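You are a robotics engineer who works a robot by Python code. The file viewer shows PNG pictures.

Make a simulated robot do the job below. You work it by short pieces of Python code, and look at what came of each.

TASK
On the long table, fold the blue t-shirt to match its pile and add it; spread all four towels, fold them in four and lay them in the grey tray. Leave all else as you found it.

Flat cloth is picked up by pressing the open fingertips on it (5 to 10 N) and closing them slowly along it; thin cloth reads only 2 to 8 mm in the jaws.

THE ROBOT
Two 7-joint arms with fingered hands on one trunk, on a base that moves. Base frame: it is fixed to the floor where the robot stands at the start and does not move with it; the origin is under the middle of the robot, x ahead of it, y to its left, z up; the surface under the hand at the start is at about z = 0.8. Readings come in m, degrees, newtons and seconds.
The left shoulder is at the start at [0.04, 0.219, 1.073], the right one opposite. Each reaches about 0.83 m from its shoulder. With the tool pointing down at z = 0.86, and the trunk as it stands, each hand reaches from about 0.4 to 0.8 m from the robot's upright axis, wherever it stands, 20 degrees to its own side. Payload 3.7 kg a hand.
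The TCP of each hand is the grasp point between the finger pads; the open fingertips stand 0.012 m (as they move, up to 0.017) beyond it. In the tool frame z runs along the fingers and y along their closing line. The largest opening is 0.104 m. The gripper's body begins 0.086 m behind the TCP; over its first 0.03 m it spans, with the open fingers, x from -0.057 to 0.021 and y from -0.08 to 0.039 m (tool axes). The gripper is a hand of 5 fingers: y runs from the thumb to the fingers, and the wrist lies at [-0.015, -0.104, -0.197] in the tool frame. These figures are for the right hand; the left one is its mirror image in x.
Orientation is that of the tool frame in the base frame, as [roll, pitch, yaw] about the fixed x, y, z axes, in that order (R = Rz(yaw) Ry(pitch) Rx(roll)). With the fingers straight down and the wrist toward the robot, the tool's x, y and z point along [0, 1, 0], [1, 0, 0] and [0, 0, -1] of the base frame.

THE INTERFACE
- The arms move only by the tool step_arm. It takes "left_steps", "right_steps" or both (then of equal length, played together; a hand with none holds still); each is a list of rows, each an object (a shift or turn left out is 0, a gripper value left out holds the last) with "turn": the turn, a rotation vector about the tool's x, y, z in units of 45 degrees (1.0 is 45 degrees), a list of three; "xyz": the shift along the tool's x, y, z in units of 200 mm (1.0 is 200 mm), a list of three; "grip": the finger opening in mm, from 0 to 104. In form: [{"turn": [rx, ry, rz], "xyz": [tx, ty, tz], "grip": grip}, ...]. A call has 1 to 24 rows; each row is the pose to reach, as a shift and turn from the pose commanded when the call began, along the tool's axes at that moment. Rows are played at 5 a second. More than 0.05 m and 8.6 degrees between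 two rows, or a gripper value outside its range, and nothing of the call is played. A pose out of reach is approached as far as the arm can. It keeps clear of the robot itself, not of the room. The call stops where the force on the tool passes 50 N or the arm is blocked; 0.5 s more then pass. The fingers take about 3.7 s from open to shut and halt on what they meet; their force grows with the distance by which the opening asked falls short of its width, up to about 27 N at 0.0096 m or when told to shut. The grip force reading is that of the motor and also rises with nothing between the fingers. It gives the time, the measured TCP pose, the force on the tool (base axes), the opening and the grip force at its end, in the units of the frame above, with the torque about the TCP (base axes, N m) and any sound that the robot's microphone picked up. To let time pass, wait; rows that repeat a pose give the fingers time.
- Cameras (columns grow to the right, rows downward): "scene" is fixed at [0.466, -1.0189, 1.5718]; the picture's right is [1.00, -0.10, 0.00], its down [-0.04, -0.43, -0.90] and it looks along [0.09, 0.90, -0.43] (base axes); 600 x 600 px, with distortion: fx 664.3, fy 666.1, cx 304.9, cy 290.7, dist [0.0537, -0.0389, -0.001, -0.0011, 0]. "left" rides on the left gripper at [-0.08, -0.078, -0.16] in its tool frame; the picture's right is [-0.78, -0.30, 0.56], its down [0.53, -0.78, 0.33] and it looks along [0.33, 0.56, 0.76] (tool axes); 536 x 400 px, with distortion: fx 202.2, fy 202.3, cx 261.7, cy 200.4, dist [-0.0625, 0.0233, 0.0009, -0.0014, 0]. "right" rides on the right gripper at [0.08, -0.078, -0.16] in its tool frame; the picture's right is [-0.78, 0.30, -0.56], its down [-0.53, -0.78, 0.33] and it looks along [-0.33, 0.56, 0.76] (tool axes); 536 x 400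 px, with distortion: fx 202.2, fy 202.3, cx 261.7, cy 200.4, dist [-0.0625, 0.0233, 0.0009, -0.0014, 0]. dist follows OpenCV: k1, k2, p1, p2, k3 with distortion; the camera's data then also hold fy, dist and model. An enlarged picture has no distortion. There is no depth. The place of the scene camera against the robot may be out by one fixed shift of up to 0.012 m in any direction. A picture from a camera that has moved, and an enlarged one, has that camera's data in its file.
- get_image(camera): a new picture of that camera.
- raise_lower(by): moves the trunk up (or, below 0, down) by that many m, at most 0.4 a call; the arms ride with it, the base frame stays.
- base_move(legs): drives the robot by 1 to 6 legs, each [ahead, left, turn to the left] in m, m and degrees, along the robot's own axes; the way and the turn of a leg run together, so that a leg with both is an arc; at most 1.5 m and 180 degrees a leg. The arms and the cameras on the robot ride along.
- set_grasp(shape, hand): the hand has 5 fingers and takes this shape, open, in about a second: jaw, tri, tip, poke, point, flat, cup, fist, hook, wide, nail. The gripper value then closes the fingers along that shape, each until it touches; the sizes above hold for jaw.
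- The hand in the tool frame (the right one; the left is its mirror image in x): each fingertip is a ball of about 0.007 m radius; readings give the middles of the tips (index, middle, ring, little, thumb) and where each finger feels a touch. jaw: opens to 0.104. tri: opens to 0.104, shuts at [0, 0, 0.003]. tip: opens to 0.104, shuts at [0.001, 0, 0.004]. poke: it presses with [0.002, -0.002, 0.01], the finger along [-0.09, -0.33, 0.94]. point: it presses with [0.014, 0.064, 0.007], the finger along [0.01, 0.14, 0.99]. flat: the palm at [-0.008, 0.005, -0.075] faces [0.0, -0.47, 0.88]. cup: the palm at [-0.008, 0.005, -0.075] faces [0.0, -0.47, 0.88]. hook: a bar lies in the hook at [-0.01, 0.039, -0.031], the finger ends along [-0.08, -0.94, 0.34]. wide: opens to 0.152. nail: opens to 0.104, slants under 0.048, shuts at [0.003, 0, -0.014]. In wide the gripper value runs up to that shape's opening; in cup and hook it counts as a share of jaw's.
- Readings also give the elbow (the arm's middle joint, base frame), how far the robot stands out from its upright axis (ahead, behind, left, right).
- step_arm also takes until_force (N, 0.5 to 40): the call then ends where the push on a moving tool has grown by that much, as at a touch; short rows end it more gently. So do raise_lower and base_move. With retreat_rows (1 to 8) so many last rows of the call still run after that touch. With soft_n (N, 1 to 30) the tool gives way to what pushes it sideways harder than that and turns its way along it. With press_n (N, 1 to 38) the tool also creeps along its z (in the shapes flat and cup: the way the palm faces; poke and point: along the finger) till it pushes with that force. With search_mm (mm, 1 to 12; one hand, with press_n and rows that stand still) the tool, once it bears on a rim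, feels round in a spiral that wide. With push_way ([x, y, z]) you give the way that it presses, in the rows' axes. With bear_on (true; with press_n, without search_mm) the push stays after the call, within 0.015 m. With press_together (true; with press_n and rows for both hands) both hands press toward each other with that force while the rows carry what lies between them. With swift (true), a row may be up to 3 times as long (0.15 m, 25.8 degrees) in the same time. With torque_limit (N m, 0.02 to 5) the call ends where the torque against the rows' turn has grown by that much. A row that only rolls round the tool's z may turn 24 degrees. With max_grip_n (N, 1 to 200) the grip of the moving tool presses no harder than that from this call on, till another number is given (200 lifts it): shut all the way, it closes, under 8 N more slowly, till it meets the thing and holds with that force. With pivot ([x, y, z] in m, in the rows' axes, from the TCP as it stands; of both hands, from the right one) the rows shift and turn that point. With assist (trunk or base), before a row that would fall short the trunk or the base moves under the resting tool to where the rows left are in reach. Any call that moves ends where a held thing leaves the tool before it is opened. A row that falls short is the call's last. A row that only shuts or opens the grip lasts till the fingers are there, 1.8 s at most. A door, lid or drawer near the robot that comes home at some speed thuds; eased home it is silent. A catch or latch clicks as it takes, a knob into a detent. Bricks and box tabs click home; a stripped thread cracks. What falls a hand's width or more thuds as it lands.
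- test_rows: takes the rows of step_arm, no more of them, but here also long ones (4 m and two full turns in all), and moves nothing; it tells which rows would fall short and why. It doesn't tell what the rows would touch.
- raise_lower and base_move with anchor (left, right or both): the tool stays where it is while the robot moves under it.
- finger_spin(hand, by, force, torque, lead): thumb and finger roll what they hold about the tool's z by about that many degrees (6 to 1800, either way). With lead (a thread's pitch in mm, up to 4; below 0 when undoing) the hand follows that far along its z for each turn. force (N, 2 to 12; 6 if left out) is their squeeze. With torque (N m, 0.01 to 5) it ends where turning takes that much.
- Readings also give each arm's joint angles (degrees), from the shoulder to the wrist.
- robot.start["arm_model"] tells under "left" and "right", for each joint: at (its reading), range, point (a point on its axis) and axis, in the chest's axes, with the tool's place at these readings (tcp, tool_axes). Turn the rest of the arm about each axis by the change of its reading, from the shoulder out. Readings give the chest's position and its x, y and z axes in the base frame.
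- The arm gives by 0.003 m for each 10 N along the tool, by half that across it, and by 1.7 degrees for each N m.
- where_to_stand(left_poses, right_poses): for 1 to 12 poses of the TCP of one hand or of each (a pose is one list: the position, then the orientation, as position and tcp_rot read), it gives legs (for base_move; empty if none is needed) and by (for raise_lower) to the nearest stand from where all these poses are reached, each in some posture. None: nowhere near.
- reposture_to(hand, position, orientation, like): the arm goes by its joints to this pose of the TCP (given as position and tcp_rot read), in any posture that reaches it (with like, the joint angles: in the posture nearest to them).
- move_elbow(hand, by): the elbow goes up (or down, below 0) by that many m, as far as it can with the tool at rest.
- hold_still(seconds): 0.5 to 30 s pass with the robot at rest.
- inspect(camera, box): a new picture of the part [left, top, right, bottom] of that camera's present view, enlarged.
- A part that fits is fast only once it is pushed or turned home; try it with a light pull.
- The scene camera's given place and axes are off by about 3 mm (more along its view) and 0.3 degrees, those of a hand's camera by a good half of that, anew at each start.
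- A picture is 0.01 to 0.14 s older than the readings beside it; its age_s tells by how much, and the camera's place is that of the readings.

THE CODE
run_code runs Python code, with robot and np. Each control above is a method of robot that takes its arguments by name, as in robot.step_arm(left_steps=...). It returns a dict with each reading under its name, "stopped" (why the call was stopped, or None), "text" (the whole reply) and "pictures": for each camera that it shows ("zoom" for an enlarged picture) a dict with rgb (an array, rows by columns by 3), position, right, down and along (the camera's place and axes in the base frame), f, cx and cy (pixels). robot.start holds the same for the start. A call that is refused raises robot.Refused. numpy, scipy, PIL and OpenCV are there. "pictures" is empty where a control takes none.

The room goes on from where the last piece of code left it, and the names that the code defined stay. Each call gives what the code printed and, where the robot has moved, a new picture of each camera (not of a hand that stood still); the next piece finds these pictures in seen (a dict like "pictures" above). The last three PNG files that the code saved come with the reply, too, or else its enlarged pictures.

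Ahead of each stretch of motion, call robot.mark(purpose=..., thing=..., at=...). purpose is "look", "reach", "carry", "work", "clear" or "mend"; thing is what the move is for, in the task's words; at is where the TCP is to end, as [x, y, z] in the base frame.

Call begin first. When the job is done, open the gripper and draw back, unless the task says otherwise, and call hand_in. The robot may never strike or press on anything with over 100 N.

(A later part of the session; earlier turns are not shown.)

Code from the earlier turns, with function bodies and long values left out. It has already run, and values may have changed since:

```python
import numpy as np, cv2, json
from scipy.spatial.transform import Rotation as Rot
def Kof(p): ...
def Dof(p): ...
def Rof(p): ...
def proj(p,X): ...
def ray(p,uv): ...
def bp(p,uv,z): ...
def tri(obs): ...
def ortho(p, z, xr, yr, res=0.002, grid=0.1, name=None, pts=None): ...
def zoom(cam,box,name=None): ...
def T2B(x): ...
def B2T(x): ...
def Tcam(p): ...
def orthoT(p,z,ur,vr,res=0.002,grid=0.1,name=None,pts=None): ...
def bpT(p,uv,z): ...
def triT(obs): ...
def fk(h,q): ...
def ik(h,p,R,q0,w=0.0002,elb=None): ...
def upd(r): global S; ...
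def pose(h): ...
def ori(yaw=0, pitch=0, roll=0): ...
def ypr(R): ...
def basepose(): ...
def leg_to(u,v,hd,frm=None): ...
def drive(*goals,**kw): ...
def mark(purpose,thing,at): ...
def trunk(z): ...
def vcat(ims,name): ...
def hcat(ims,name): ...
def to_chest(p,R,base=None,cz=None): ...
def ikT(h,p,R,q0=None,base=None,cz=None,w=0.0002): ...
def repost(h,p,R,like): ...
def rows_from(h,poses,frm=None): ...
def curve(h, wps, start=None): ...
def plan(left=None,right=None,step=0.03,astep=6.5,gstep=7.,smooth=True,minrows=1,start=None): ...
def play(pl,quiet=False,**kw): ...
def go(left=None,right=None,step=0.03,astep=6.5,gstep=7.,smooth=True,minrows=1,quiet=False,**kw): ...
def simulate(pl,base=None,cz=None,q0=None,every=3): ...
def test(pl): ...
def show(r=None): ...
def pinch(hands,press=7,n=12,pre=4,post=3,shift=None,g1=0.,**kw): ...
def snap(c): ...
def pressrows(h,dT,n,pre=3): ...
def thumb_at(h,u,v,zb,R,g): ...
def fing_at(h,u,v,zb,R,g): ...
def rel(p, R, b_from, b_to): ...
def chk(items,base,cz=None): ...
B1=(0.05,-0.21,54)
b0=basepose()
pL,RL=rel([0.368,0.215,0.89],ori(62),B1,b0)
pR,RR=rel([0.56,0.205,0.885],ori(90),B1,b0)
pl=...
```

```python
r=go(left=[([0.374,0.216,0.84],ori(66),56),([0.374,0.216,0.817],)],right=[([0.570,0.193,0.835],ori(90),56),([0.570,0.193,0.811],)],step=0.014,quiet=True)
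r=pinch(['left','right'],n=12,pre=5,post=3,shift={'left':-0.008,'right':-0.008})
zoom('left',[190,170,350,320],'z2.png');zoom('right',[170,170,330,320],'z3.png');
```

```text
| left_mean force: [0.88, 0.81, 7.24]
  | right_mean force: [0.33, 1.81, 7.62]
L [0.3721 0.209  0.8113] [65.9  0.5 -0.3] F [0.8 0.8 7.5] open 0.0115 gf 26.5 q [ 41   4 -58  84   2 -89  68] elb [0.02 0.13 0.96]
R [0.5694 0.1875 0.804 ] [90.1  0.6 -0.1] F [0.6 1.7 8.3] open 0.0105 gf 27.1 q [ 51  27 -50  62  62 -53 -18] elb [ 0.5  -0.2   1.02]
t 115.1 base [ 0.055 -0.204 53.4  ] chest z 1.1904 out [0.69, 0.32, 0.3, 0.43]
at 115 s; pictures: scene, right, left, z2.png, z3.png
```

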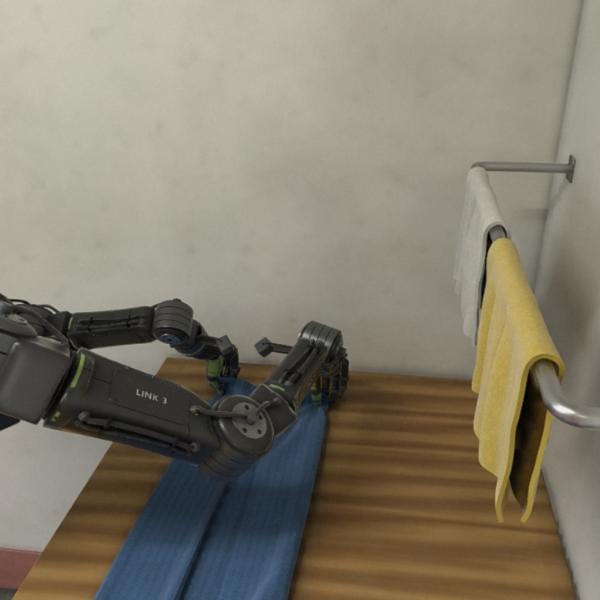

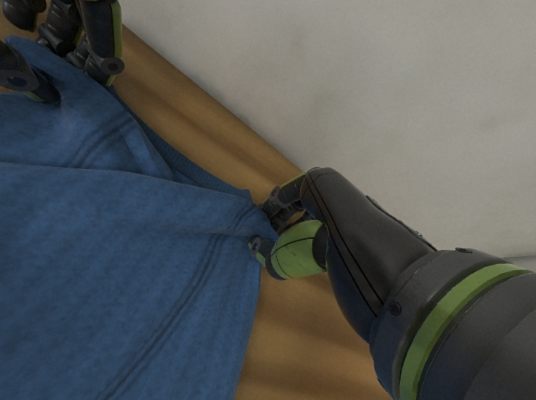

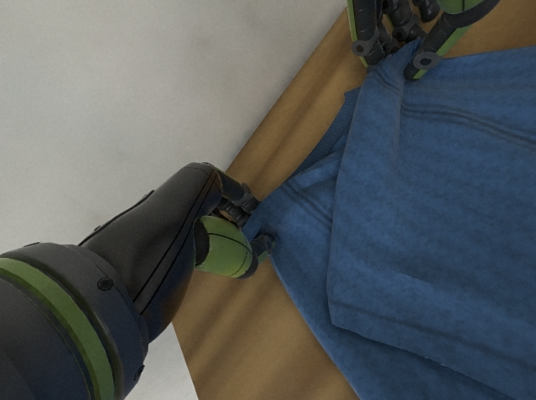

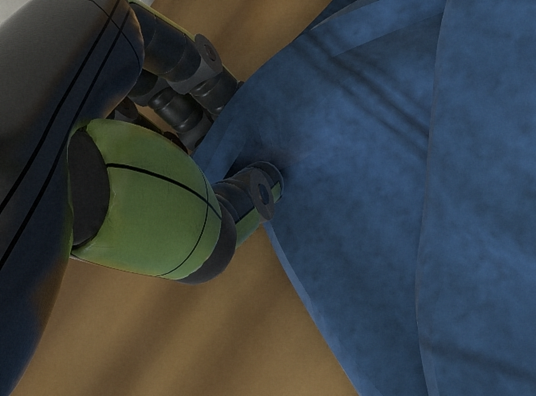

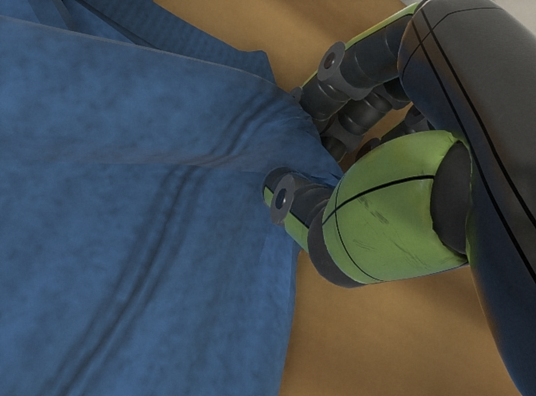

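```python
mark('work','blue t-shirt',[0.45,-0.355,0.845])
pl=plan(left=[([0.371,0.195,0.84],ori(64,2)),([0.369,0.115,0.935],ori(56,10)),([0.366,0.035,1.025],ori(48,18))],right=[([0.568,0.173,0.833],ori(90,2)),([0.566,0.093,0.928],ori(91,10)),([0.563,0.013,1.018],ori(92,18))],step=0.02)
simulate(pl,every=6)
r=play(pl)
zoom('scene',[100,250,400,550],'z1.png');
```

```text
l 0 [0.372 0.204 0.823] [ 41   4 -59  87   2 -91  68] elb [0.03 0.14 0.96] 
l 6 [0.369 0.127 0.921] [  45    1  -64  106   -2 -107   66] elb [0.05 0.14 0.97] 
l 12 [0.366 0.044 1.015] [  78   -2  -86  118   27 -115   97] elb [0.11 0.19 1.13] 
l 13 [0.366 0.035 1.025] [  82   -3  -87  118   30 -115  100] elb [0.12 0.19 1.15] 
r 0 [0.569 0.182 0.816] [ 50  30 -49  67  62 -54 -16] elb [ 0.5  -0.21  1.02] 
r 6 [0.566 0.105 0.914] [ 43  50 -41  96  69 -56  -8] elb [ 0.54 -0.31  1.05] 
r 12 [0.563 0.022 1.008] [ 35  73 -31 113  87 -47 -10] elb [ 0.54 -0.42  1.12] 
r 13 [0.563 0.013 1.018] [ 33  76 -29 114  90 -45 -11] elb [ 0.54 -0.43  1.13] 
L [0.3658 0.0355 1.0214] [47.9 17.5  0.2] F [-0.   0.2 -0.2] open 0.008 gf 26.9 q [  79   -2  -86  119   28 -115   96] elb [0.11 0.18 1.13]
R [0.5632 0.0125 1.0152] [92.1 17.5  0.1] F [0.5 0.3 0.4] open 0.008 gf 27.2 q [ 32  72 -26 114  87 -49  -9] elb [ 0.54 -0.43  1.11]
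t 118.4 base [ 0.055 -0.204 53.4  ] chest z 1.1902 out [0.53, 0.32, 0.27, 0.6]
at 118 s; pictures: scene, right, left, z1.png
```

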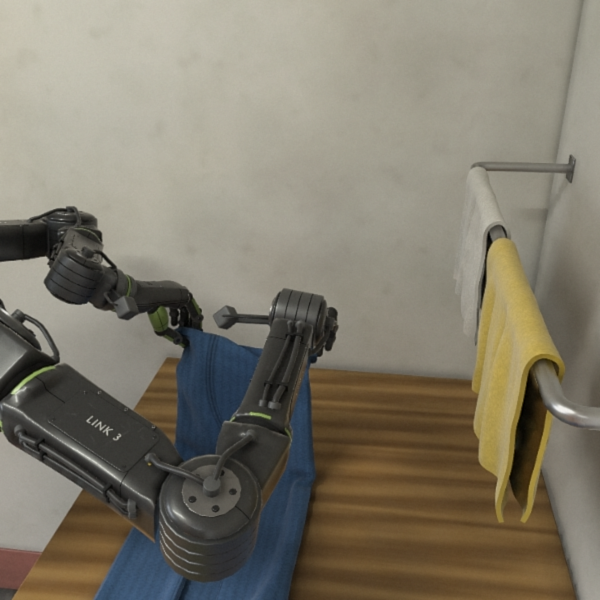

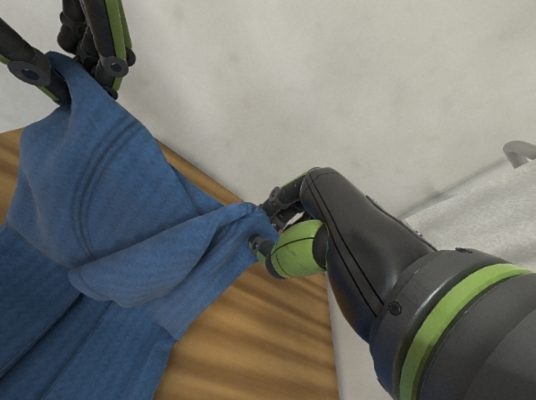

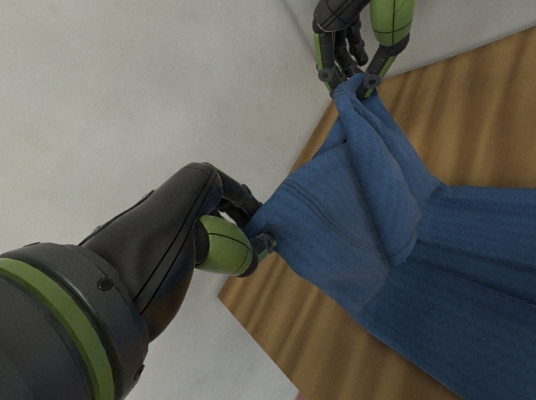

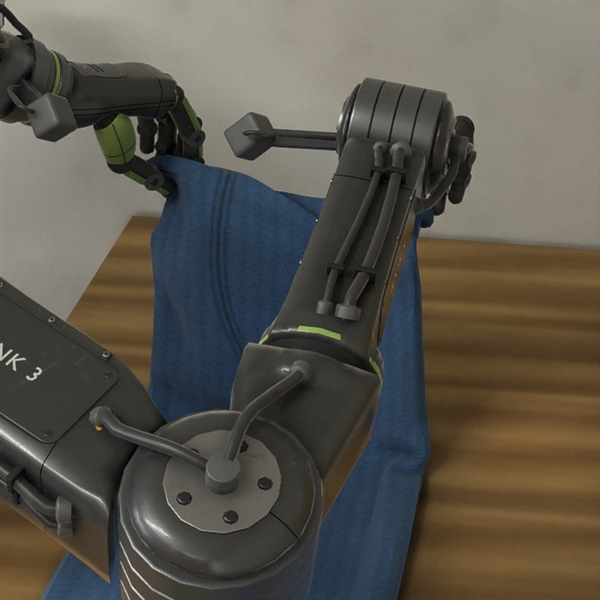

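```python
b=basepose()
r=drive((b[0]-0.007,b[1]-0.22,b[2]))
B2=(0.0,-0.48,32)
chk([(h,)+pose(h) for h in ['left','right']],B2)
r=drive(B2,anchor='both')
```

```text
L [ 0.3597 -0.1857  1.0215] [47.9 17.4  0.2] F [ 0.   0.3 -0.4] open 0.008 gf 26.8 q [  79   -2  -85  119   28 -115   96] elb [ 0.1  -0.04  1.13]
R [ 0.5571 -0.2086  1.0146] [92.1 17.5  0.1] F [0.5 0.2 0.2] open 0.0084 gf 27.6 q [ 32  72 -26 114  87 -49  -9] elb [ 0.53 -0.65  1.11]
t 121.3 base [ 0.047 -0.433 53.5  ] chest z 1.1903 out [0.53, 0.32, 0.27, 0.6]
l rel [ 0.46  0.06 -0.17] [15.9 17.4  0.2] [  83   22  -86  123   32 -115  102] elb [ 0.12 -0.03  1.15] elb rel [ 0.34  0.32 -0.04] wr rel [ 0.3   0.03 -0.01] 
r rel [ 0.62 -0.07 -0.18] [60.1 17.5  0.1] [ 56  15 -24  75  65 -76 -33] elb [ 0.41 -0.57  1.03] elb rel [ 0.31 -0.29 -0.16] wr rel [ 0.55 -0.21 -0.02] 
L [ 0.3598 -0.1845  1.0214] [48.  17.3  0.2] F [ 0.1  0.3 -0.3] open 0.008 gf 26.9 q [  83   22  -86  124   33 -116  102] elb [ 0.12 -0.03  1.16]
R [ 0.557  -0.2069  1.0147] [91.9 17.5  0.2] F [0.7 0.2 0.7] open 0.008 gf 27.1 q [ 63  26 -44  76  80 -64 -28] elb [ 0.44 -0.61  1.07]
t 125.2 base [-0.002 -0.48  31.9  ] chest z 1.1901 out [0.68, 0.32, 0.38, 0.42]
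at 125 s; pictures: scene, right, left
```

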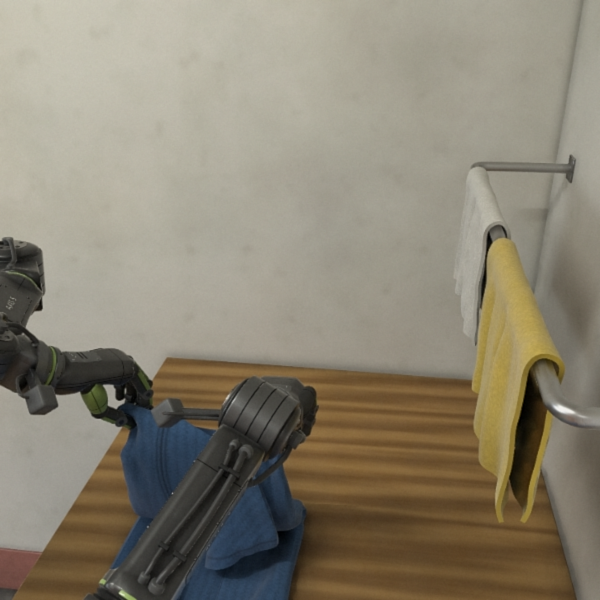

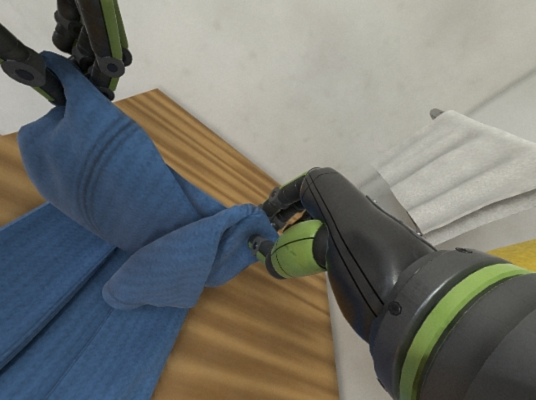

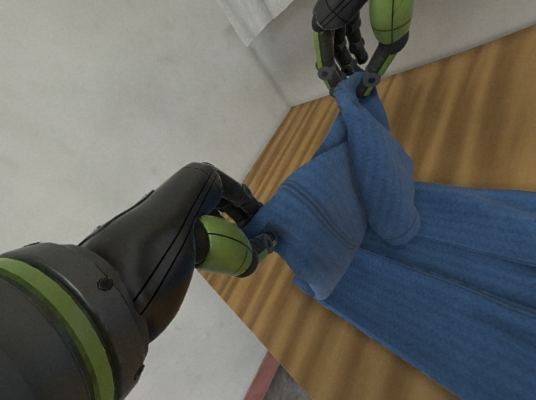

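```python
pl=plan(left=[([0.353,-0.25,0.955],ori(38,18)),([0.349,-0.29,0.885],ori(30,18))],right=[([0.552,-0.262,0.95],ori(94,18)),([0.549,-0.296,0.88],ori(96,18))],step=0.016)
simulate(pl,every=6)
r=play(pl)
hcat([orthoT(snap('left'),0.804,(0.25,0.7),(-0.5,0.05),0.001,grid=0.05),orthoT(snap('right'),0.798,(0.25,0.7),(-0.5,0.05),0.001,grid=0.05)],'a.png')
```

```text
l 0 [ 0.359 -0.193  1.015] [  83   21  -87  123   32 -114  103] elb [ 0.12 -0.03  1.15] 
l 6 [ 0.352 -0.264  0.935] [  75   14  -99  124   19 -109  107] elb [ 0.14 -0.06  1.11] 
l 10 [ 0.349 -0.29   0.885] [  71   12 -106  121   12 -103  108] elb [ 0.14 -0.07  1.08] 
r 0 [ 0.556 -0.214  1.008] [ 62  26 -44  75  81 -63 -30] elb [ 0.44 -0.61  1.07] 
r 6 [ 0.551 -0.274  0.93 ] [ 49  34 -41  80  86 -60 -41] elb [ 0.42 -0.67  1.03] 
r 10 [ 0.549 -0.296  0.88 ] [ 43  35 -40  78  89 -57 -50] elb [ 0.4  -0.69  1.01] 
L [ 0.3491 -0.2907  0.8849] [30.2 18.   0.1] F [ 0.3  0.4 -0.1] open 0.0077 gf 26.5 q [  77   10 -112  122   17 -103  116] elb [ 0.16 -0.08  1.11]
R [ 0.5492 -0.297   0.88  ] [95.6 18.2  0.1] F [ 0.7 -0.   1.3] open 0.008 gf 27.0 q [ 42  36 -39  81  88 -57 -48] elb [ 0.41 -0.69  1.01]
t 128.2 base [-0.002 -0.48  32.   ] chest z 1.1897 out [0.62, 0.32, 0.33, 0.47]
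at 128 s; pictures: scene, right, left, a.png
```

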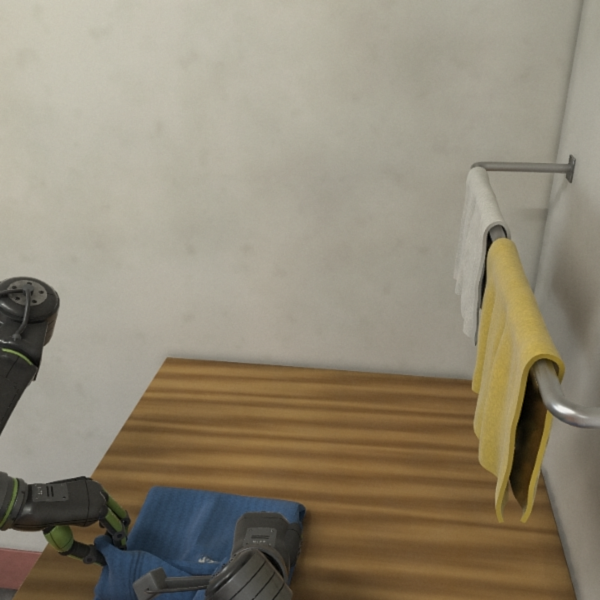

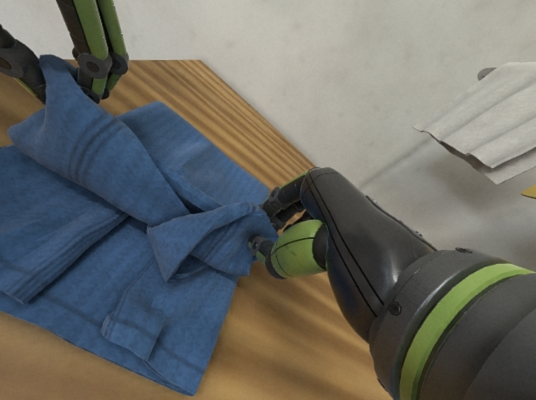

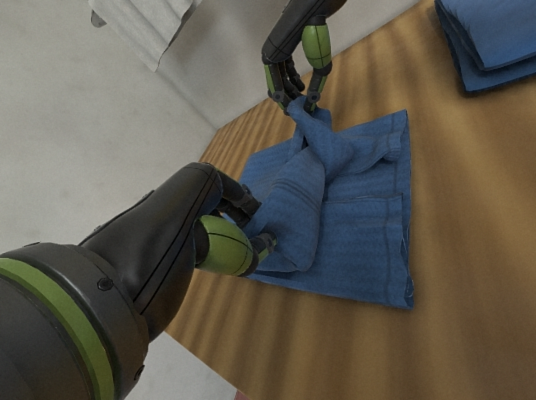

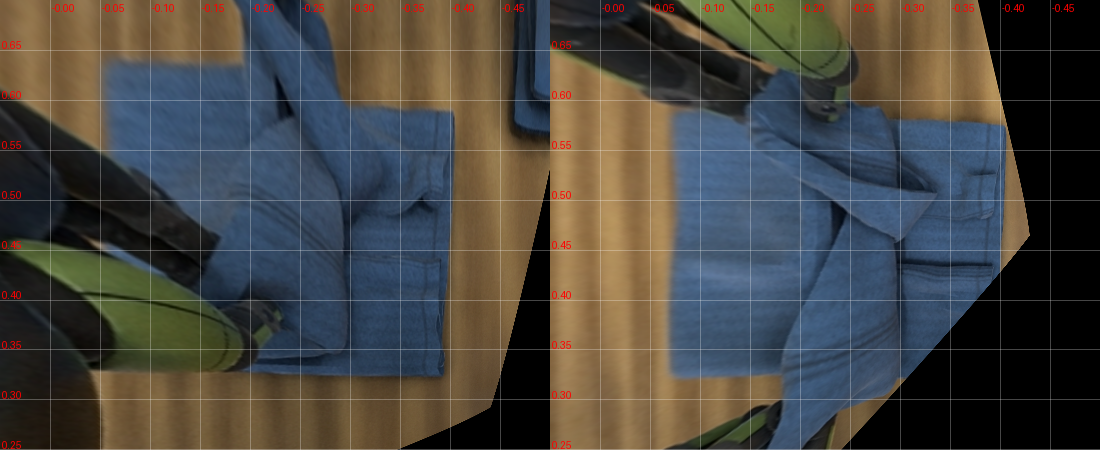

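```python
z=zoom('scene',[80,460,320,600],'z1.png')
print(bpT(seen['scene'],[(152,487),(303,503)],0.818),bpT(seen['scene'],[(305,515)],0.80))
print(bpT(seen['right'],[(158,101)],0.815),bpT(seen['left'],[(250,153)],0.82))
zoom('left',[200,80,440,320],'z2.png');zoom('right',[0,50,290,400],'z3.png');
```

```text
[[ 0.3296 -0.0747  0.818 ]
 [ 0.5783 -0.0774  0.818 ]] [[ 0.5825 -0.0839  0.8   ]]
[[ 0.3367 -0.1045  0.815 ]] [[ 0.6176 -0.0816  0.82  ]]
at 128 s; pictures: z1.png, z2.png, z3.png
```

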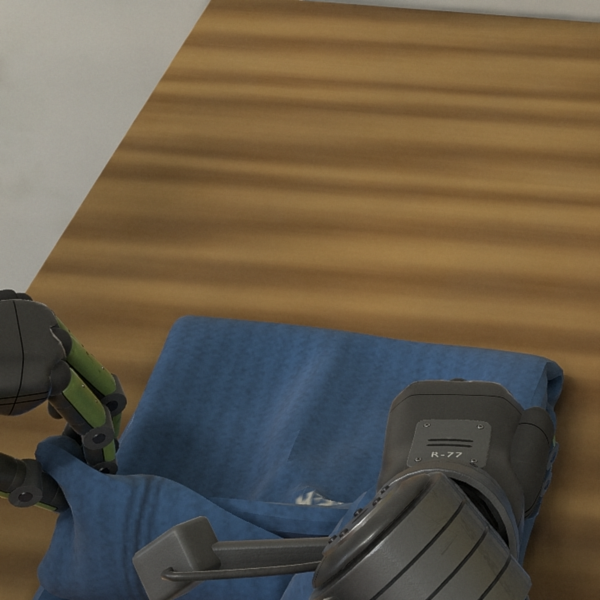

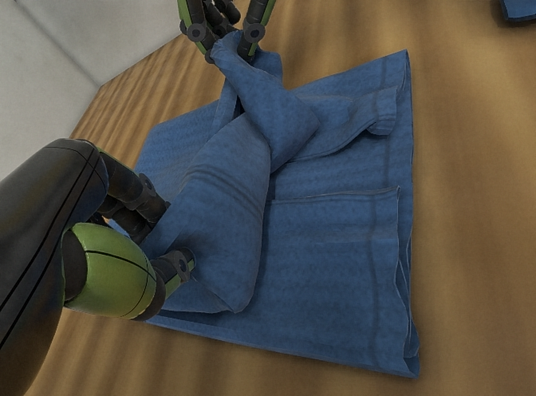

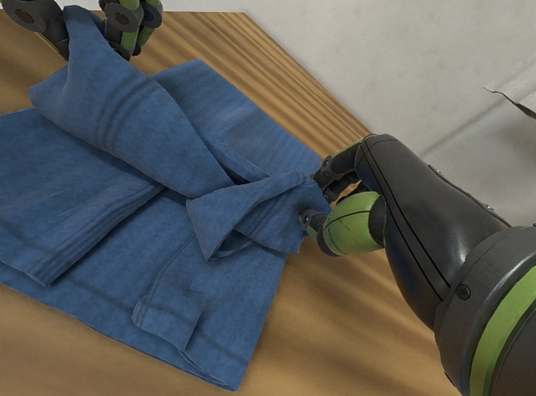

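```python
r=go(left=[([0.349,-0.312,0.862],ori(30,18),0),([0.349,-0.326,0.845],ori(30,18),0),([0.349,-0.326,0.847],None,52)],right=[([0.549,-0.318,0.857],ori(96,18),0),([0.549,-0.334,0.84],ori(96,18),0),([0.549,-0.334,0.842],None,52)],step=0.01,gstep=6)
hcat([orthoT(snap('left'),0.81,(0.25,0.7),(-0.5,0.05),0.001,grid=0.05),orthoT(snap('right'),0.805,(0.25,0.7),(-0.5,0.05),0.001,grid=0.05)],'a.png')
zoom('left',[200,80,440,320],'z2.png');zoom('right',[0,50,290,400],'z3.png');
```

```text
L [ 0.3483 -0.3254  0.847 ] [29.7 17.9  0.2] F [-0.   0.5  0.1] open 0.0511 gf 0.1 q [  72    3 -115  116   14 -103  118] elb [ 0.17 -0.11  1.08]
R [ 0.5493 -0.334   0.8424] [96.3 17.8 -0.2] F [ 1.  -0.1  1.4] open 0.0508 gf 0.0 q [ 36  39 -37  80  92 -56 -56] elb [ 0.39 -0.72  1.  ]
t 133.5 base [-0.002 -0.48  32.   ] chest z 1.1902 out [0.61, 0.32, 0.29, 0.49]
at 134 s; pictures: scene, right, left, a.png, z2.png, z3.png
```

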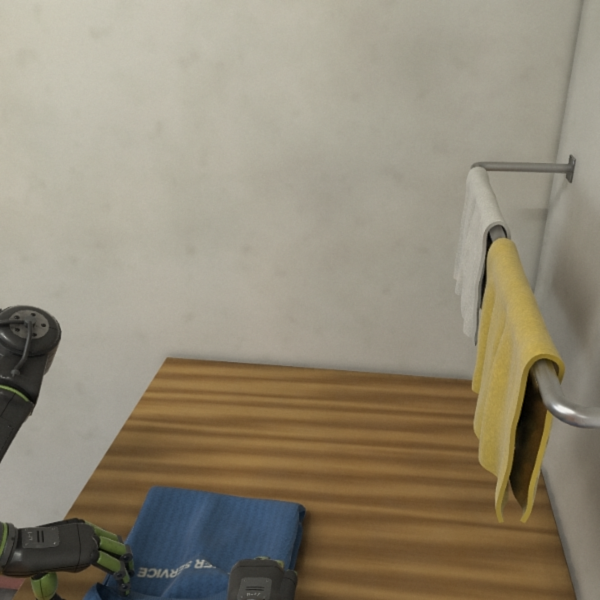

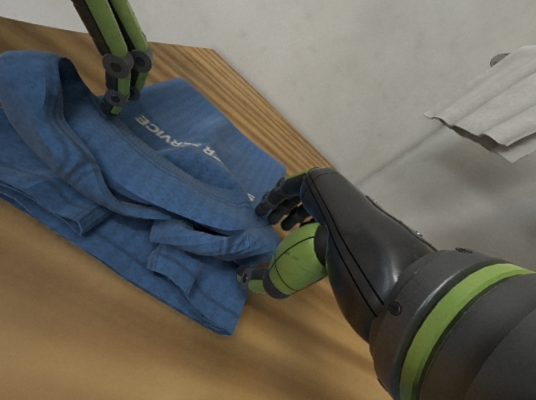

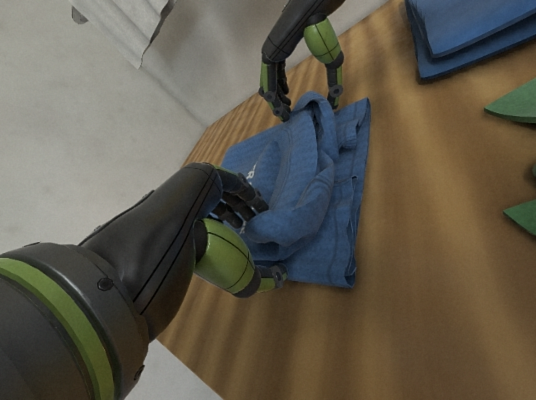

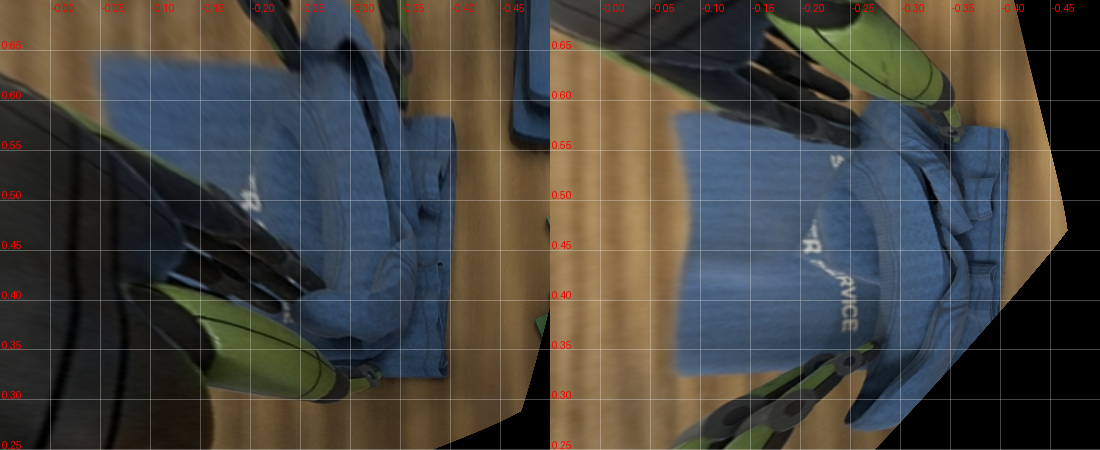

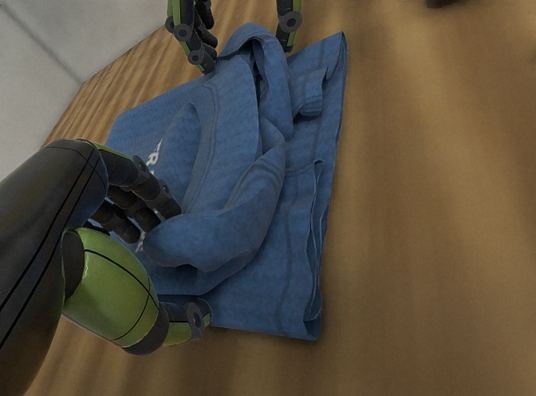

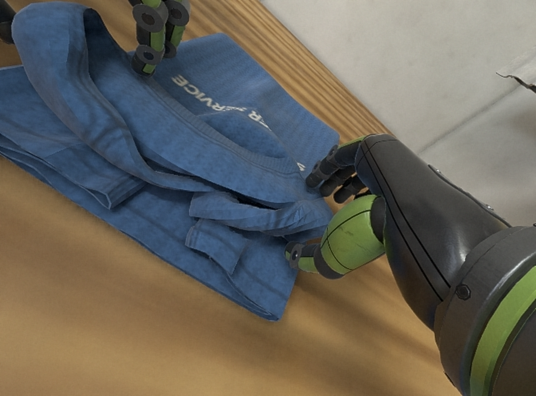

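```python
mark('work','blue t-shirt',[0.45,-0.42,0.84])
pl=plan(left=[([0.352,-0.318,0.89],ori(30,14),50),([0.37,-0.262,0.885],ori(38,8),25),([0.372,-0.245,0.838],ori(40,4),12),([0.368,-0.33,0.839],ori(34,2)),([0.362,-0.415,0.837],ori(28,0)),([0.362,-0.43,0.885],ori(26,0))],
        right=[([0.549,-0.325,0.885],ori(92,14),50),([0.543,-0.265,0.88],ori(84,8),25),([0.542,-0.25,0.832],ori(80,4),12),([0.542,-0.335,0.833],ori(80,2)),([0.543,-0.42,0.831],ori(80,0)),([0.543,-0.435,0.88],ori(78,0))],step=0.016)
simulate(pl,every=8);test(pl)
```

```text
l 0 [ 0.349 -0.325  0.862] [  74    4 -113  116   16 -103  116] elb [ 0.17 -0.11  1.09] 
l 8 [ 0.371 -0.252  0.865] [  76   14 -104  111   30  -93  110] elb [ 0.14 -0.06  1.11] 
l 16 [ 0.364 -0.383  0.838] [  68   -3 -102  103   30  -97  107] elb [ 0.18 -0.15  1.07] 
l 23 [ 0.362 -0.43   0.885] [  71   -9  -97  103   35 -101  104] elb [ 0.2  -0.18  1.09] 
r 0 [ 0.549 -0.333  0.857] [ 38  39 -38  81  91 -57 -52] elb [ 0.39 -0.72  1.  ] 
r 8 [ 0.542 -0.256  0.859] [ 49  29 -50  80  65 -56 -18] elb [ 0.41 -0.64  1.02] 
r 16 [ 0.543 -0.388  0.832] [ 39  48 -47  93  71 -56 -19] elb [ 0.4  -0.75  1.03] 
r 23 [ 0.543 -0.435  0.88 ] [ 39  57 -44 101  76 -59 -16] elb [ 0.39 -0.8   1.06] 
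every row is in reach
left fingertips at the last pose, as now bent (base frame): [[0.283, -0.503, 0.882], [0.28, -0.486, 0.882], [0.276, -0.471, 0.885], [0.276, -0.455, 0.897], [0.217, -0.511, 0.882]]
right fingertips at the last pose, as now bent (base frame): [[0.434, -0.519, 0.876], [0.449, -0.526, 0.876], [0.464, -0.533, 0.879], [0.479, -0.538, 0.892], [0.41, -0.582, 0.877]]
at 134 s; pictures: scene
```

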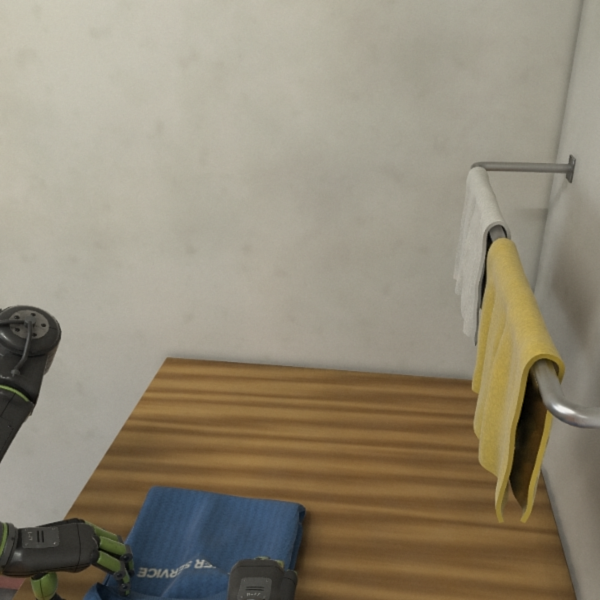

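```python
pl=plan(left=[([0.352,-0.318,0.89],ori(30,14),50),([0.37,-0.262,0.885],ori(38,8),25),([0.372,-0.245,0.838],ori(40,4),12),([0.367,-0.35,0.839],ori(33,2))],
        right=[([0.549,-0.325,0.885],ori(92,14),50),([0.543,-0.265,0.88],ori(84,8),25),([0.542,-0.25,0.832],ori(80,4),12),([0.542,-0.355,0.833],ori(80,2))],step=0.015)
r=play(pl)
zoom('left',[160,60,440,340],'z2.png');zoom('right',[0,50,330,400],'z3.png');
```

```text
STOPPED: stopped in row 15 (right hand): the held thing left the tool; the commanded pose is now the measured one
L [ 0.3704 -0.2867  0.8383] [35.7  2.7 -0.1] F [ 0.   0.3 -0.2] open 0.0126 gf 0.1 q [  73   10 -105  108   30  -92  109] elb [ 0.15 -0.08  1.09]
R [ 0.5421 -0.2915  0.8323] [80.   2.8  0. ] F [0.6 0.6 1.2] open 0.0119 gf 0.1 q [ 45  34 -50  84  62 -57 -15] elb [ 0.41 -0.67  1.01]
t 136.9 base [-0.002 -0.48  32.   ] chest z 1.19 out [0.62, 0.32, 0.32, 0.46]
at 137 s; pictures: scene, right, left, z2.png, z3.png
```

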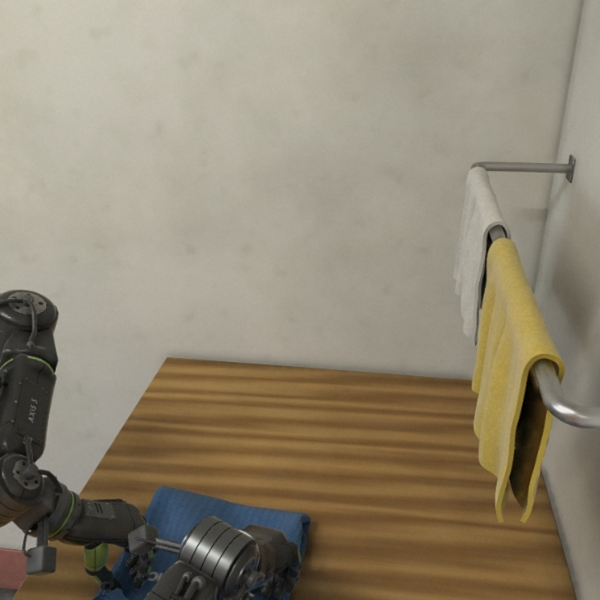

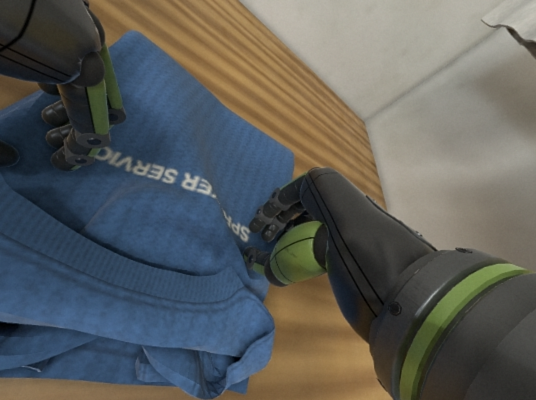

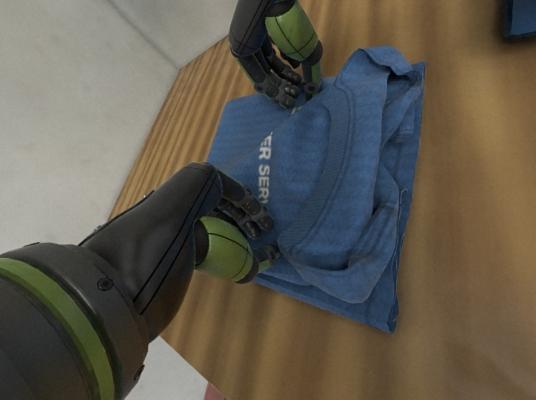

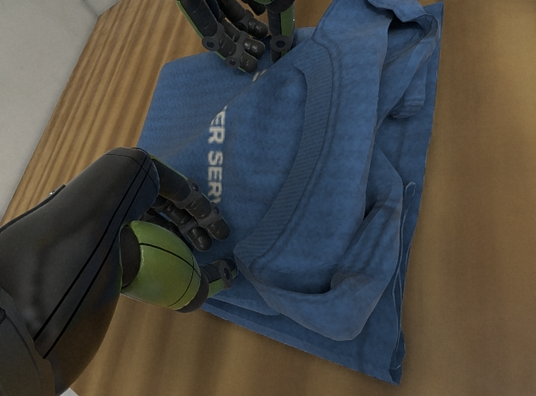

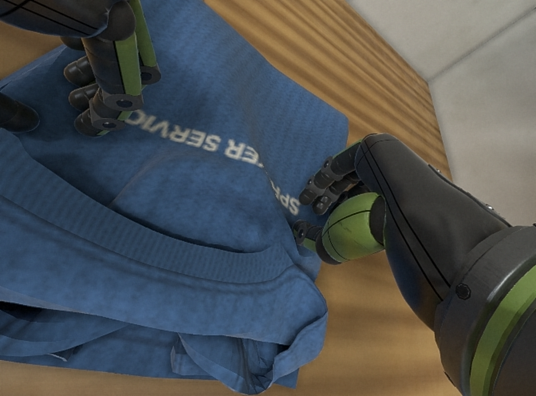

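```python
pl_,pr_=snap('left'),snap('right')
hcat([orthoT(pl_,0.825,(0.25,0.7),(-0.5,0.05),0.001,grid=0.05),orthoT(pr_,0.82,(0.25,0.7),(-0.5,0.05),0.001,grid=0.05)],'a.png')
print('far collar tip',triT([(pl_,(336,80)),(pr_,(250,291))]))
print('R of SERV',triT([(pl_,(265,165)),(pr_,(190,183))]))
print('far roll',triT([(pl_,(360,50)),(pr_,(274,335))]))
print('hem near',bpT(pl_,[(396,333)],0.8),'hem far',bpT(pl_,[(426,63)],0.8))
```

```text
far collar tip (array([ 0.5264, -0.3424,  0.8586]), [0.0011, 0.0011])
R of SERV (array([ 0.4664, -0.2525,  0.8191]), [0.0057, 0.0057])
far roll (array([ 0.5418, -0.3657,  0.8691]), [0.0022, 0.0022])
hem near [[ 0.3226 -0.3927  0.8   ]] hem far [[ 0.5818 -0.4121  0.8   ]]
at 137 s; pictures: a.png
```

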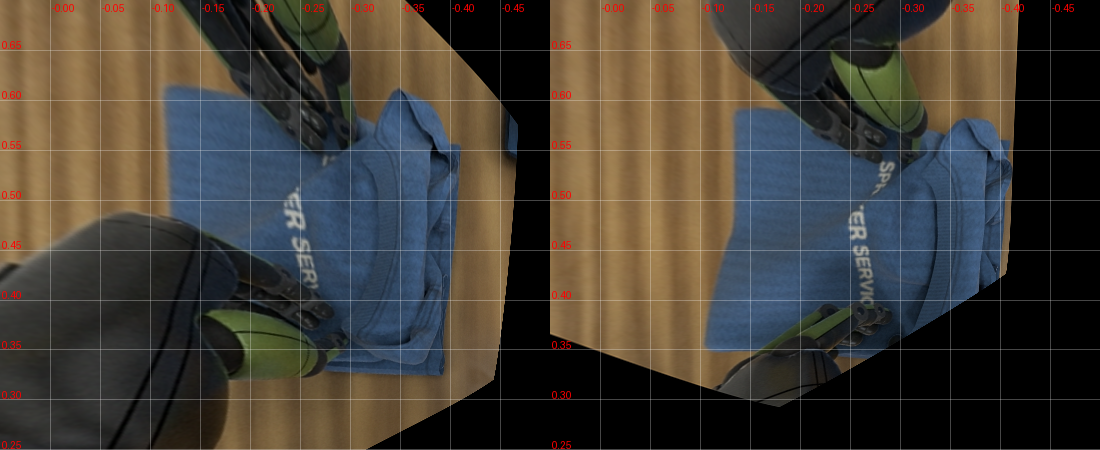

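```python
r=go(left=[([0.372,-0.29,0.85],ori(35,2)),([0.368,-0.37,0.85],ori(31,1)),([0.365,-0.44,0.846],ori(27,0)),([0.365,-0.45,0.895],ori(25,0))],
     right=[([0.54,-0.295,0.848],ori(80,2)),([0.541,-0.375,0.848],ori(80,1)),([0.542,-0.45,0.845],ori(79,0)),([0.542,-0.46,0.895],ori(78,0))],step=0.015)
pl_,pr_=snap('left'),snap('right')
hcat([orthoT(pl_,0.82,(0.25,0.7),(-0.55,0.0),0.001,grid=0.05),orthoT(pr_,0.815,(0.25,0.7),(-0.55,0.0),0.001,grid=0.05)],'a.png')
zoom('scene',[80,460,320,600],'z1.png');
```

```text
L [ 0.365  -0.4503  0.8952] [24.8 -0.2  0. ] F [-0.1  0.4 -0.2] open 0.0126 gf 0.1 q [  63  -12  -91  102   28 -107   96] elb [ 0.19 -0.2   1.05]
R [ 0.5417 -0.4608  0.8959] [77.9  0.3 -0.2] F [0.6 0.1 0.5] open 0.0095 gf 0.0 q [ 36  62 -39 106  78 -60 -16] elb [ 0.39 -0.82  1.07]
t 140.5 base [-0.002 -0.48  32.   ] chest z 1.1897 out [0.54, 0.32, 0.28, 0.57]
at 141 s; pictures: scene, right, left, a.png, z1.png
```

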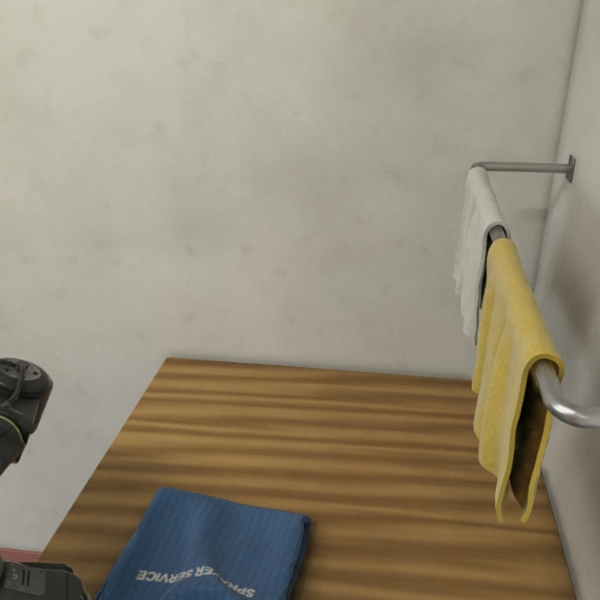

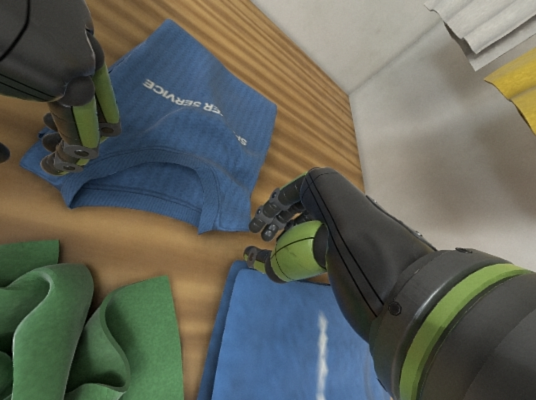

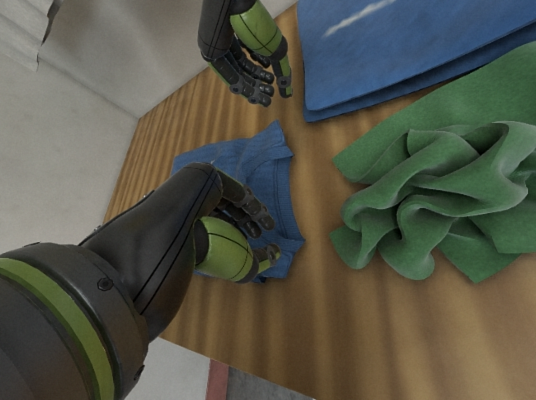

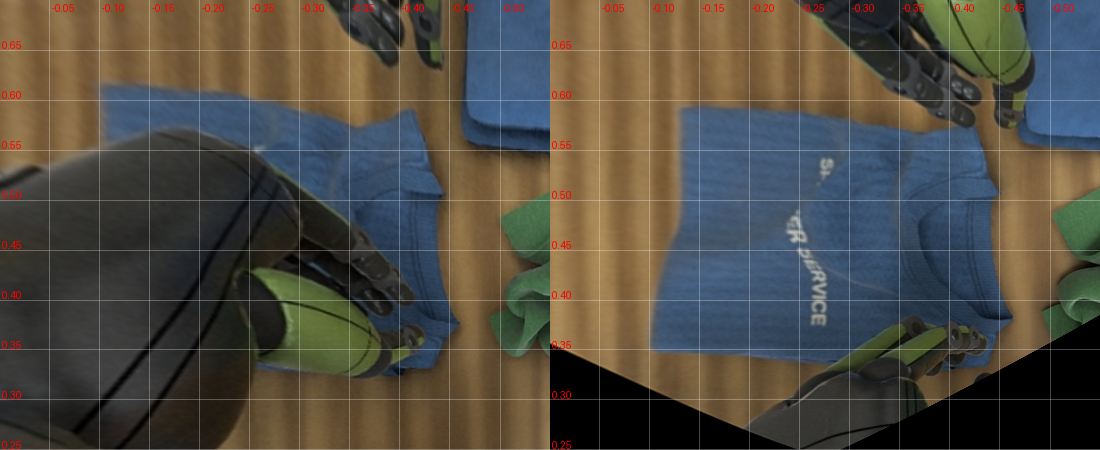

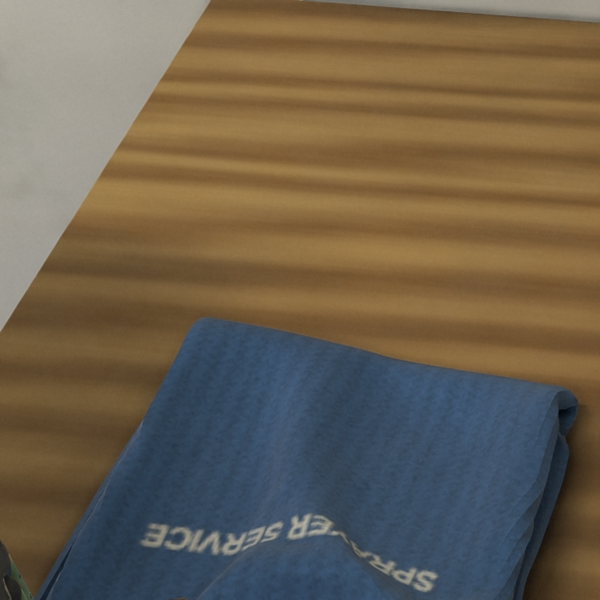

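```python
print('fold',bpT(seen['scene'],[(162,487),(235,503),(307,514)],0.818))
zl=zoom('left',[150,90,330,300],'z2.png');zr=zoom('right',[10,10,300,250],'z3.png')
print('near tip',triT([(pl_,(306,241)),(pr_,(68,208))]))
print('far tip',triT([(pl_,(294,156)),(pr_,(198,234))]))
print('far shoulder',triT([(pl_,(278,119)),(pr_,(249,231))]))
print('pile near-left top',triT([(pl_,(306,110)),(pr_,(238,270))]))
```

```text
fold [[ 0.3457 -0.0726  0.818 ]
 [ 0.4719 -0.0921  0.818 ]
 [ 0.5878 -0.0999  0.818 ]]
near tip (array([ 0.379 , -0.4581,  0.8068]), [0.0029, 0.0029])
far tip (array([ 0.5045, -0.4482,  0.8195]), [0.0034, 0.0034])
far shoulder (array([ 0.555 , -0.4369,  0.8516]), [0.0026, 0.0026])
pile near-left top (array([ 0.5466, -0.4838,  0.8556]), [0.0035, 0.0035])
at 141 s; pictures: z2.png, z3.png
```

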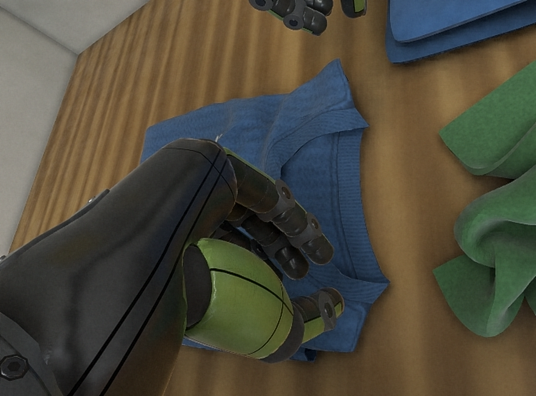

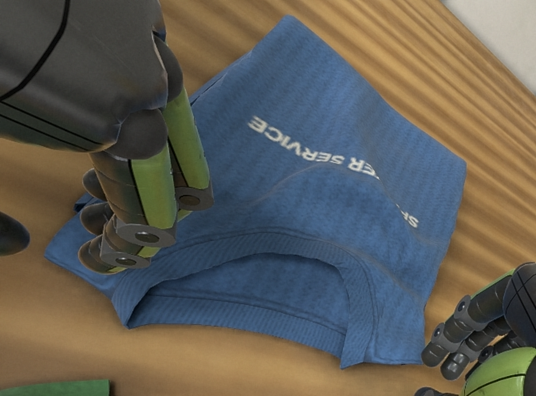

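```python
B3=(0.08,-0.07,-48)
chk([('left',[0.535,-0.365,0.825],ori(-105)),('right',[0.355,-0.345,0.818],ori(-80)),('left',[0.53,-0.33,1.0],ori(-85,20)),('right',[0.375,-0.40,0.993],ori(-58,20))],B3)
B4=(0.11,-0.6,0)
chk([('left',[0.58,-0.51,1.17],ori(-10,40)),('right',[0.58,-0.69,1.17],ori(10,40)),('left',[0.83,-0.51,0.88],ori(-10,10)),('right',[0.83,-0.69,0.88],ori(10,10))],B4)
b0=basepose()
pL,RL=rel([0.535,-0.355,0.92],ori(-105),B3,b0);pR,RR=rel([0.355,-0.335,0.915],ori(-80),B3,b0)
print(pL,pR,ypr(RL),ypr(RR))
pl=plan(left=[(pose('left')[0]*0.6+pL*0.4+[0,0.03,0.03],ori(5)),(pL,RL,72)],right=[(pose('right')[0]*0.6+pR*0.4+[0.03,-0.02,0.03],ori(45)),(pR,RR,72)],step=0.035)
simulate(pl,every=4);test(pl)
```

```text
l rel [ 0.52  0.14 -0.36] [-57.  -0.   0.] [ 36  29 -34  87  60 -71 -29] elb [0.5  0.01 0.97] elb rel [ 0.22  0.36 -0.22] wr rel [ 0.48  0.24 -0.17] 
r rel [ 0.39  0.02 -0.37] [-32.  -0.   0.] [  23   -3  -59  102  -21 -115   80] elb [ 0.06 -0.32  0.9 ] elb rel [ 0.17 -0.18 -0.29] wr rel [ 0.29  0.06 -0.17] 
l rel [ 0.49  0.16 -0.19] [-37.  20.  -0.] [ 32  44 -23 121  55 -66   7] elb [0.52 0.09 1.  ] elb rel [ 0.18  0.44 -0.19] wr rel [ 0.37  0.27 -0.04] 
r rel [ 0.44 -0.   -0.2 ] [-10.  20.   0.] [  79   14  -90  122   24 -115  103] elb [ 0.11 -0.51  1.13] elb rel [ 0.35 -0.27 -0.06] wr rel [ 0.28  0.01 -0.05] 
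l rel [ 0.47  0.09 -0.02] [-10.  40.  -0.] [  54   22  -35  139   11 -102   41] elb [ 0.4  -0.27  1.03] elb rel [ 0.29  0.33 -0.16] wr rel [0.27 0.14 0.06] 
r rel [ 0.47 -0.09 -0.02] [10. 40.  0.] [  54   22  -34  140   12 -102   41] elb [ 0.4  -0.93  1.03] elb rel [ 0.29 -0.33 -0.16] wr rel [ 0.27 -0.14  0.06] 
l rel [ 0.72  0.09 -0.31] [-10.  10.   0.] [ 59   7 -42  50  24 -52  20] elb [ 0.43 -0.36  1.04] elb rel [ 0.32  0.24 -0.15] wr rel [ 0.59  0.13 -0.13] 
r rel [ 0.72 -0.09 -0.31] [10. 10. -0.] [ 58   7 -42  50  24 -52  20] elb [ 0.43 -0.84  1.04] elb rel [ 0.32 -0.24 -0.15] wr rel [ 0.59 -0.13 -0.13] 
[ 0.3573 -0.0811  0.92  ] [ 0.3064 -0.2549  0.915 ] [-25.  -0.   0.] [ 0. -0.  0.]
l 0 [ 0.365 -0.425  0.903] [  65   -7  -89  105   29 -104   93] elb [ 0.19 -0.17  1.06] 
l 4 [ 0.362 -0.298  0.933] [ 70  19 -83 118  39 -87  71] elb [ 0.11 -0.05  1.09] 
l 8 [ 0.36  -0.164  0.933] [ 66  41 -71 112  58 -65  27] elb [0.01 0.02 1.09] 
l 12 [ 0.358 -0.091  0.923] [ 64  46 -66  99  77 -60  -8] elb [-0.02  0.02  1.09] 
l 13 [ 0.357 -0.081  0.92 ] [ 63  46 -66  96  80 -60 -14] elb [-0.02  0.02  1.09] 
r 0 [ 0.535 -0.454  0.903] [ 36  62 -39 108  74 -60  -9] elb [ 0.38 -0.82  1.07] 
r 4 [ 0.49  -0.41   0.932] [ 38  53 -39 123  47 -78  33] elb [ 0.39 -0.78  1.04] 
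r 8 [ 0.403 -0.334  0.931] [  48   28  -59  127   23 -112   74] elb [ 0.4  -0.64  1.  ] 
r 12 [ 0.322 -0.268  0.919] [  77    8  -93  114   48 -115  128] elb [ 0.42 -0.5   1.12] 
r 13 [ 0.306 -0.255  0.915] [  79    3  -96  110   52 -115  134] elb [ 0.41 -0.48  1.13] 
every row is in reach
left fingertips at the last pose, as now bent (base frame): [[0.333, -0.176, 0.917], [0.344, -0.163, 0.917], [0.354, -0.151, 0.92], [0.365, -0.141, 0.933], [0.316, -0.155, 0.918]]
right fingertips at the last pose, as now bent (base frame): [[0.251, -0.317, 0.91], [0.246, -0.334, 0.91], [0.244, -0.351, 0.914], [0.242, -0.365, 0.926], [0.224, -0.317, 0.91]]
at 141 s; pictures: scene
```

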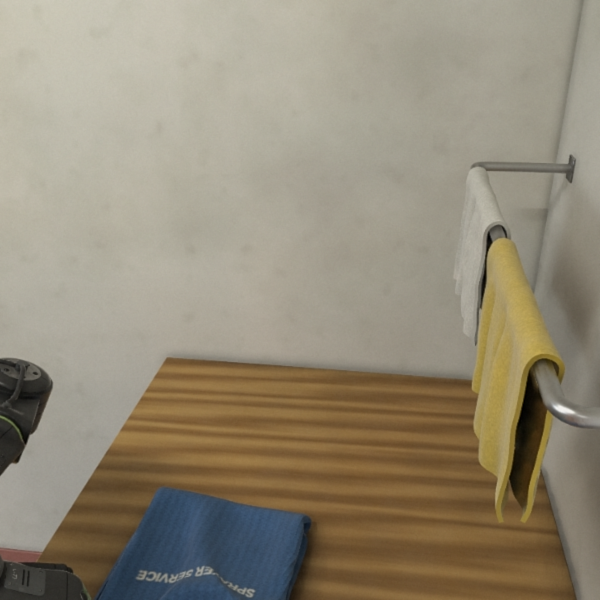

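```python
B3=(0.055,-0.06,-48)
mark('reach','blue t-shirt',[0.445,-0.355,0.82])
pL,RL=rel([0.535,-0.345,0.92],ori(-105),B3,b0);pR,RR=rel([0.358,-0.325,0.915],ori(-73),B3,b0)
pl=plan(left=[(pose('left')[0]*0.6+pL*0.4+[0,0.03,0.02],ori(5)),(pL,RL,72)],right=[(pose('right')[0]*0.6+pR*0.4+[0.03,-0.02,0.02],ori(48)),(pR,RR,72)],step=0.035)
r=play(pl,quiet=True)
r=drive(B3)
pl_,pr_=snap('left'),snap('right')
hcat([orthoT(pl_,0.812,(0.25,0.7),(-0.55,-0.1),0.0009,grid=0.05),orthoT(pr_,0.806,(0.25,0.7),(-0.55,-0.1),0.0009,grid=0.05)],'a.png')
```

```text
| cut short: leg 1
L [ 0.5336 -0.3407  0.9209] [-104.5    0.3    0.1] F [ 0.7 -0.   0.4] open 0.0711 gf 0.1 q [ 73  49 -79  94  89 -52 -17] elb [0.56 0.05 1.13]
R [ 0.3571 -0.3231  0.9141] [-72.6  -0.2  -0.1] F [ 0.2  0.3 -1. ] open 0.0711 gf 0.1 q [  73    2  -90  107   43 -115  121] elb [ 0.13 -0.46  1.1 ]
t 148.4 base [  0.056  -0.063 -47.7  ] chest z 1.1904 out [0.6, 0.32, 0.52, 0.28]
at 148 s; pictures: scene, right, left, a.png
```

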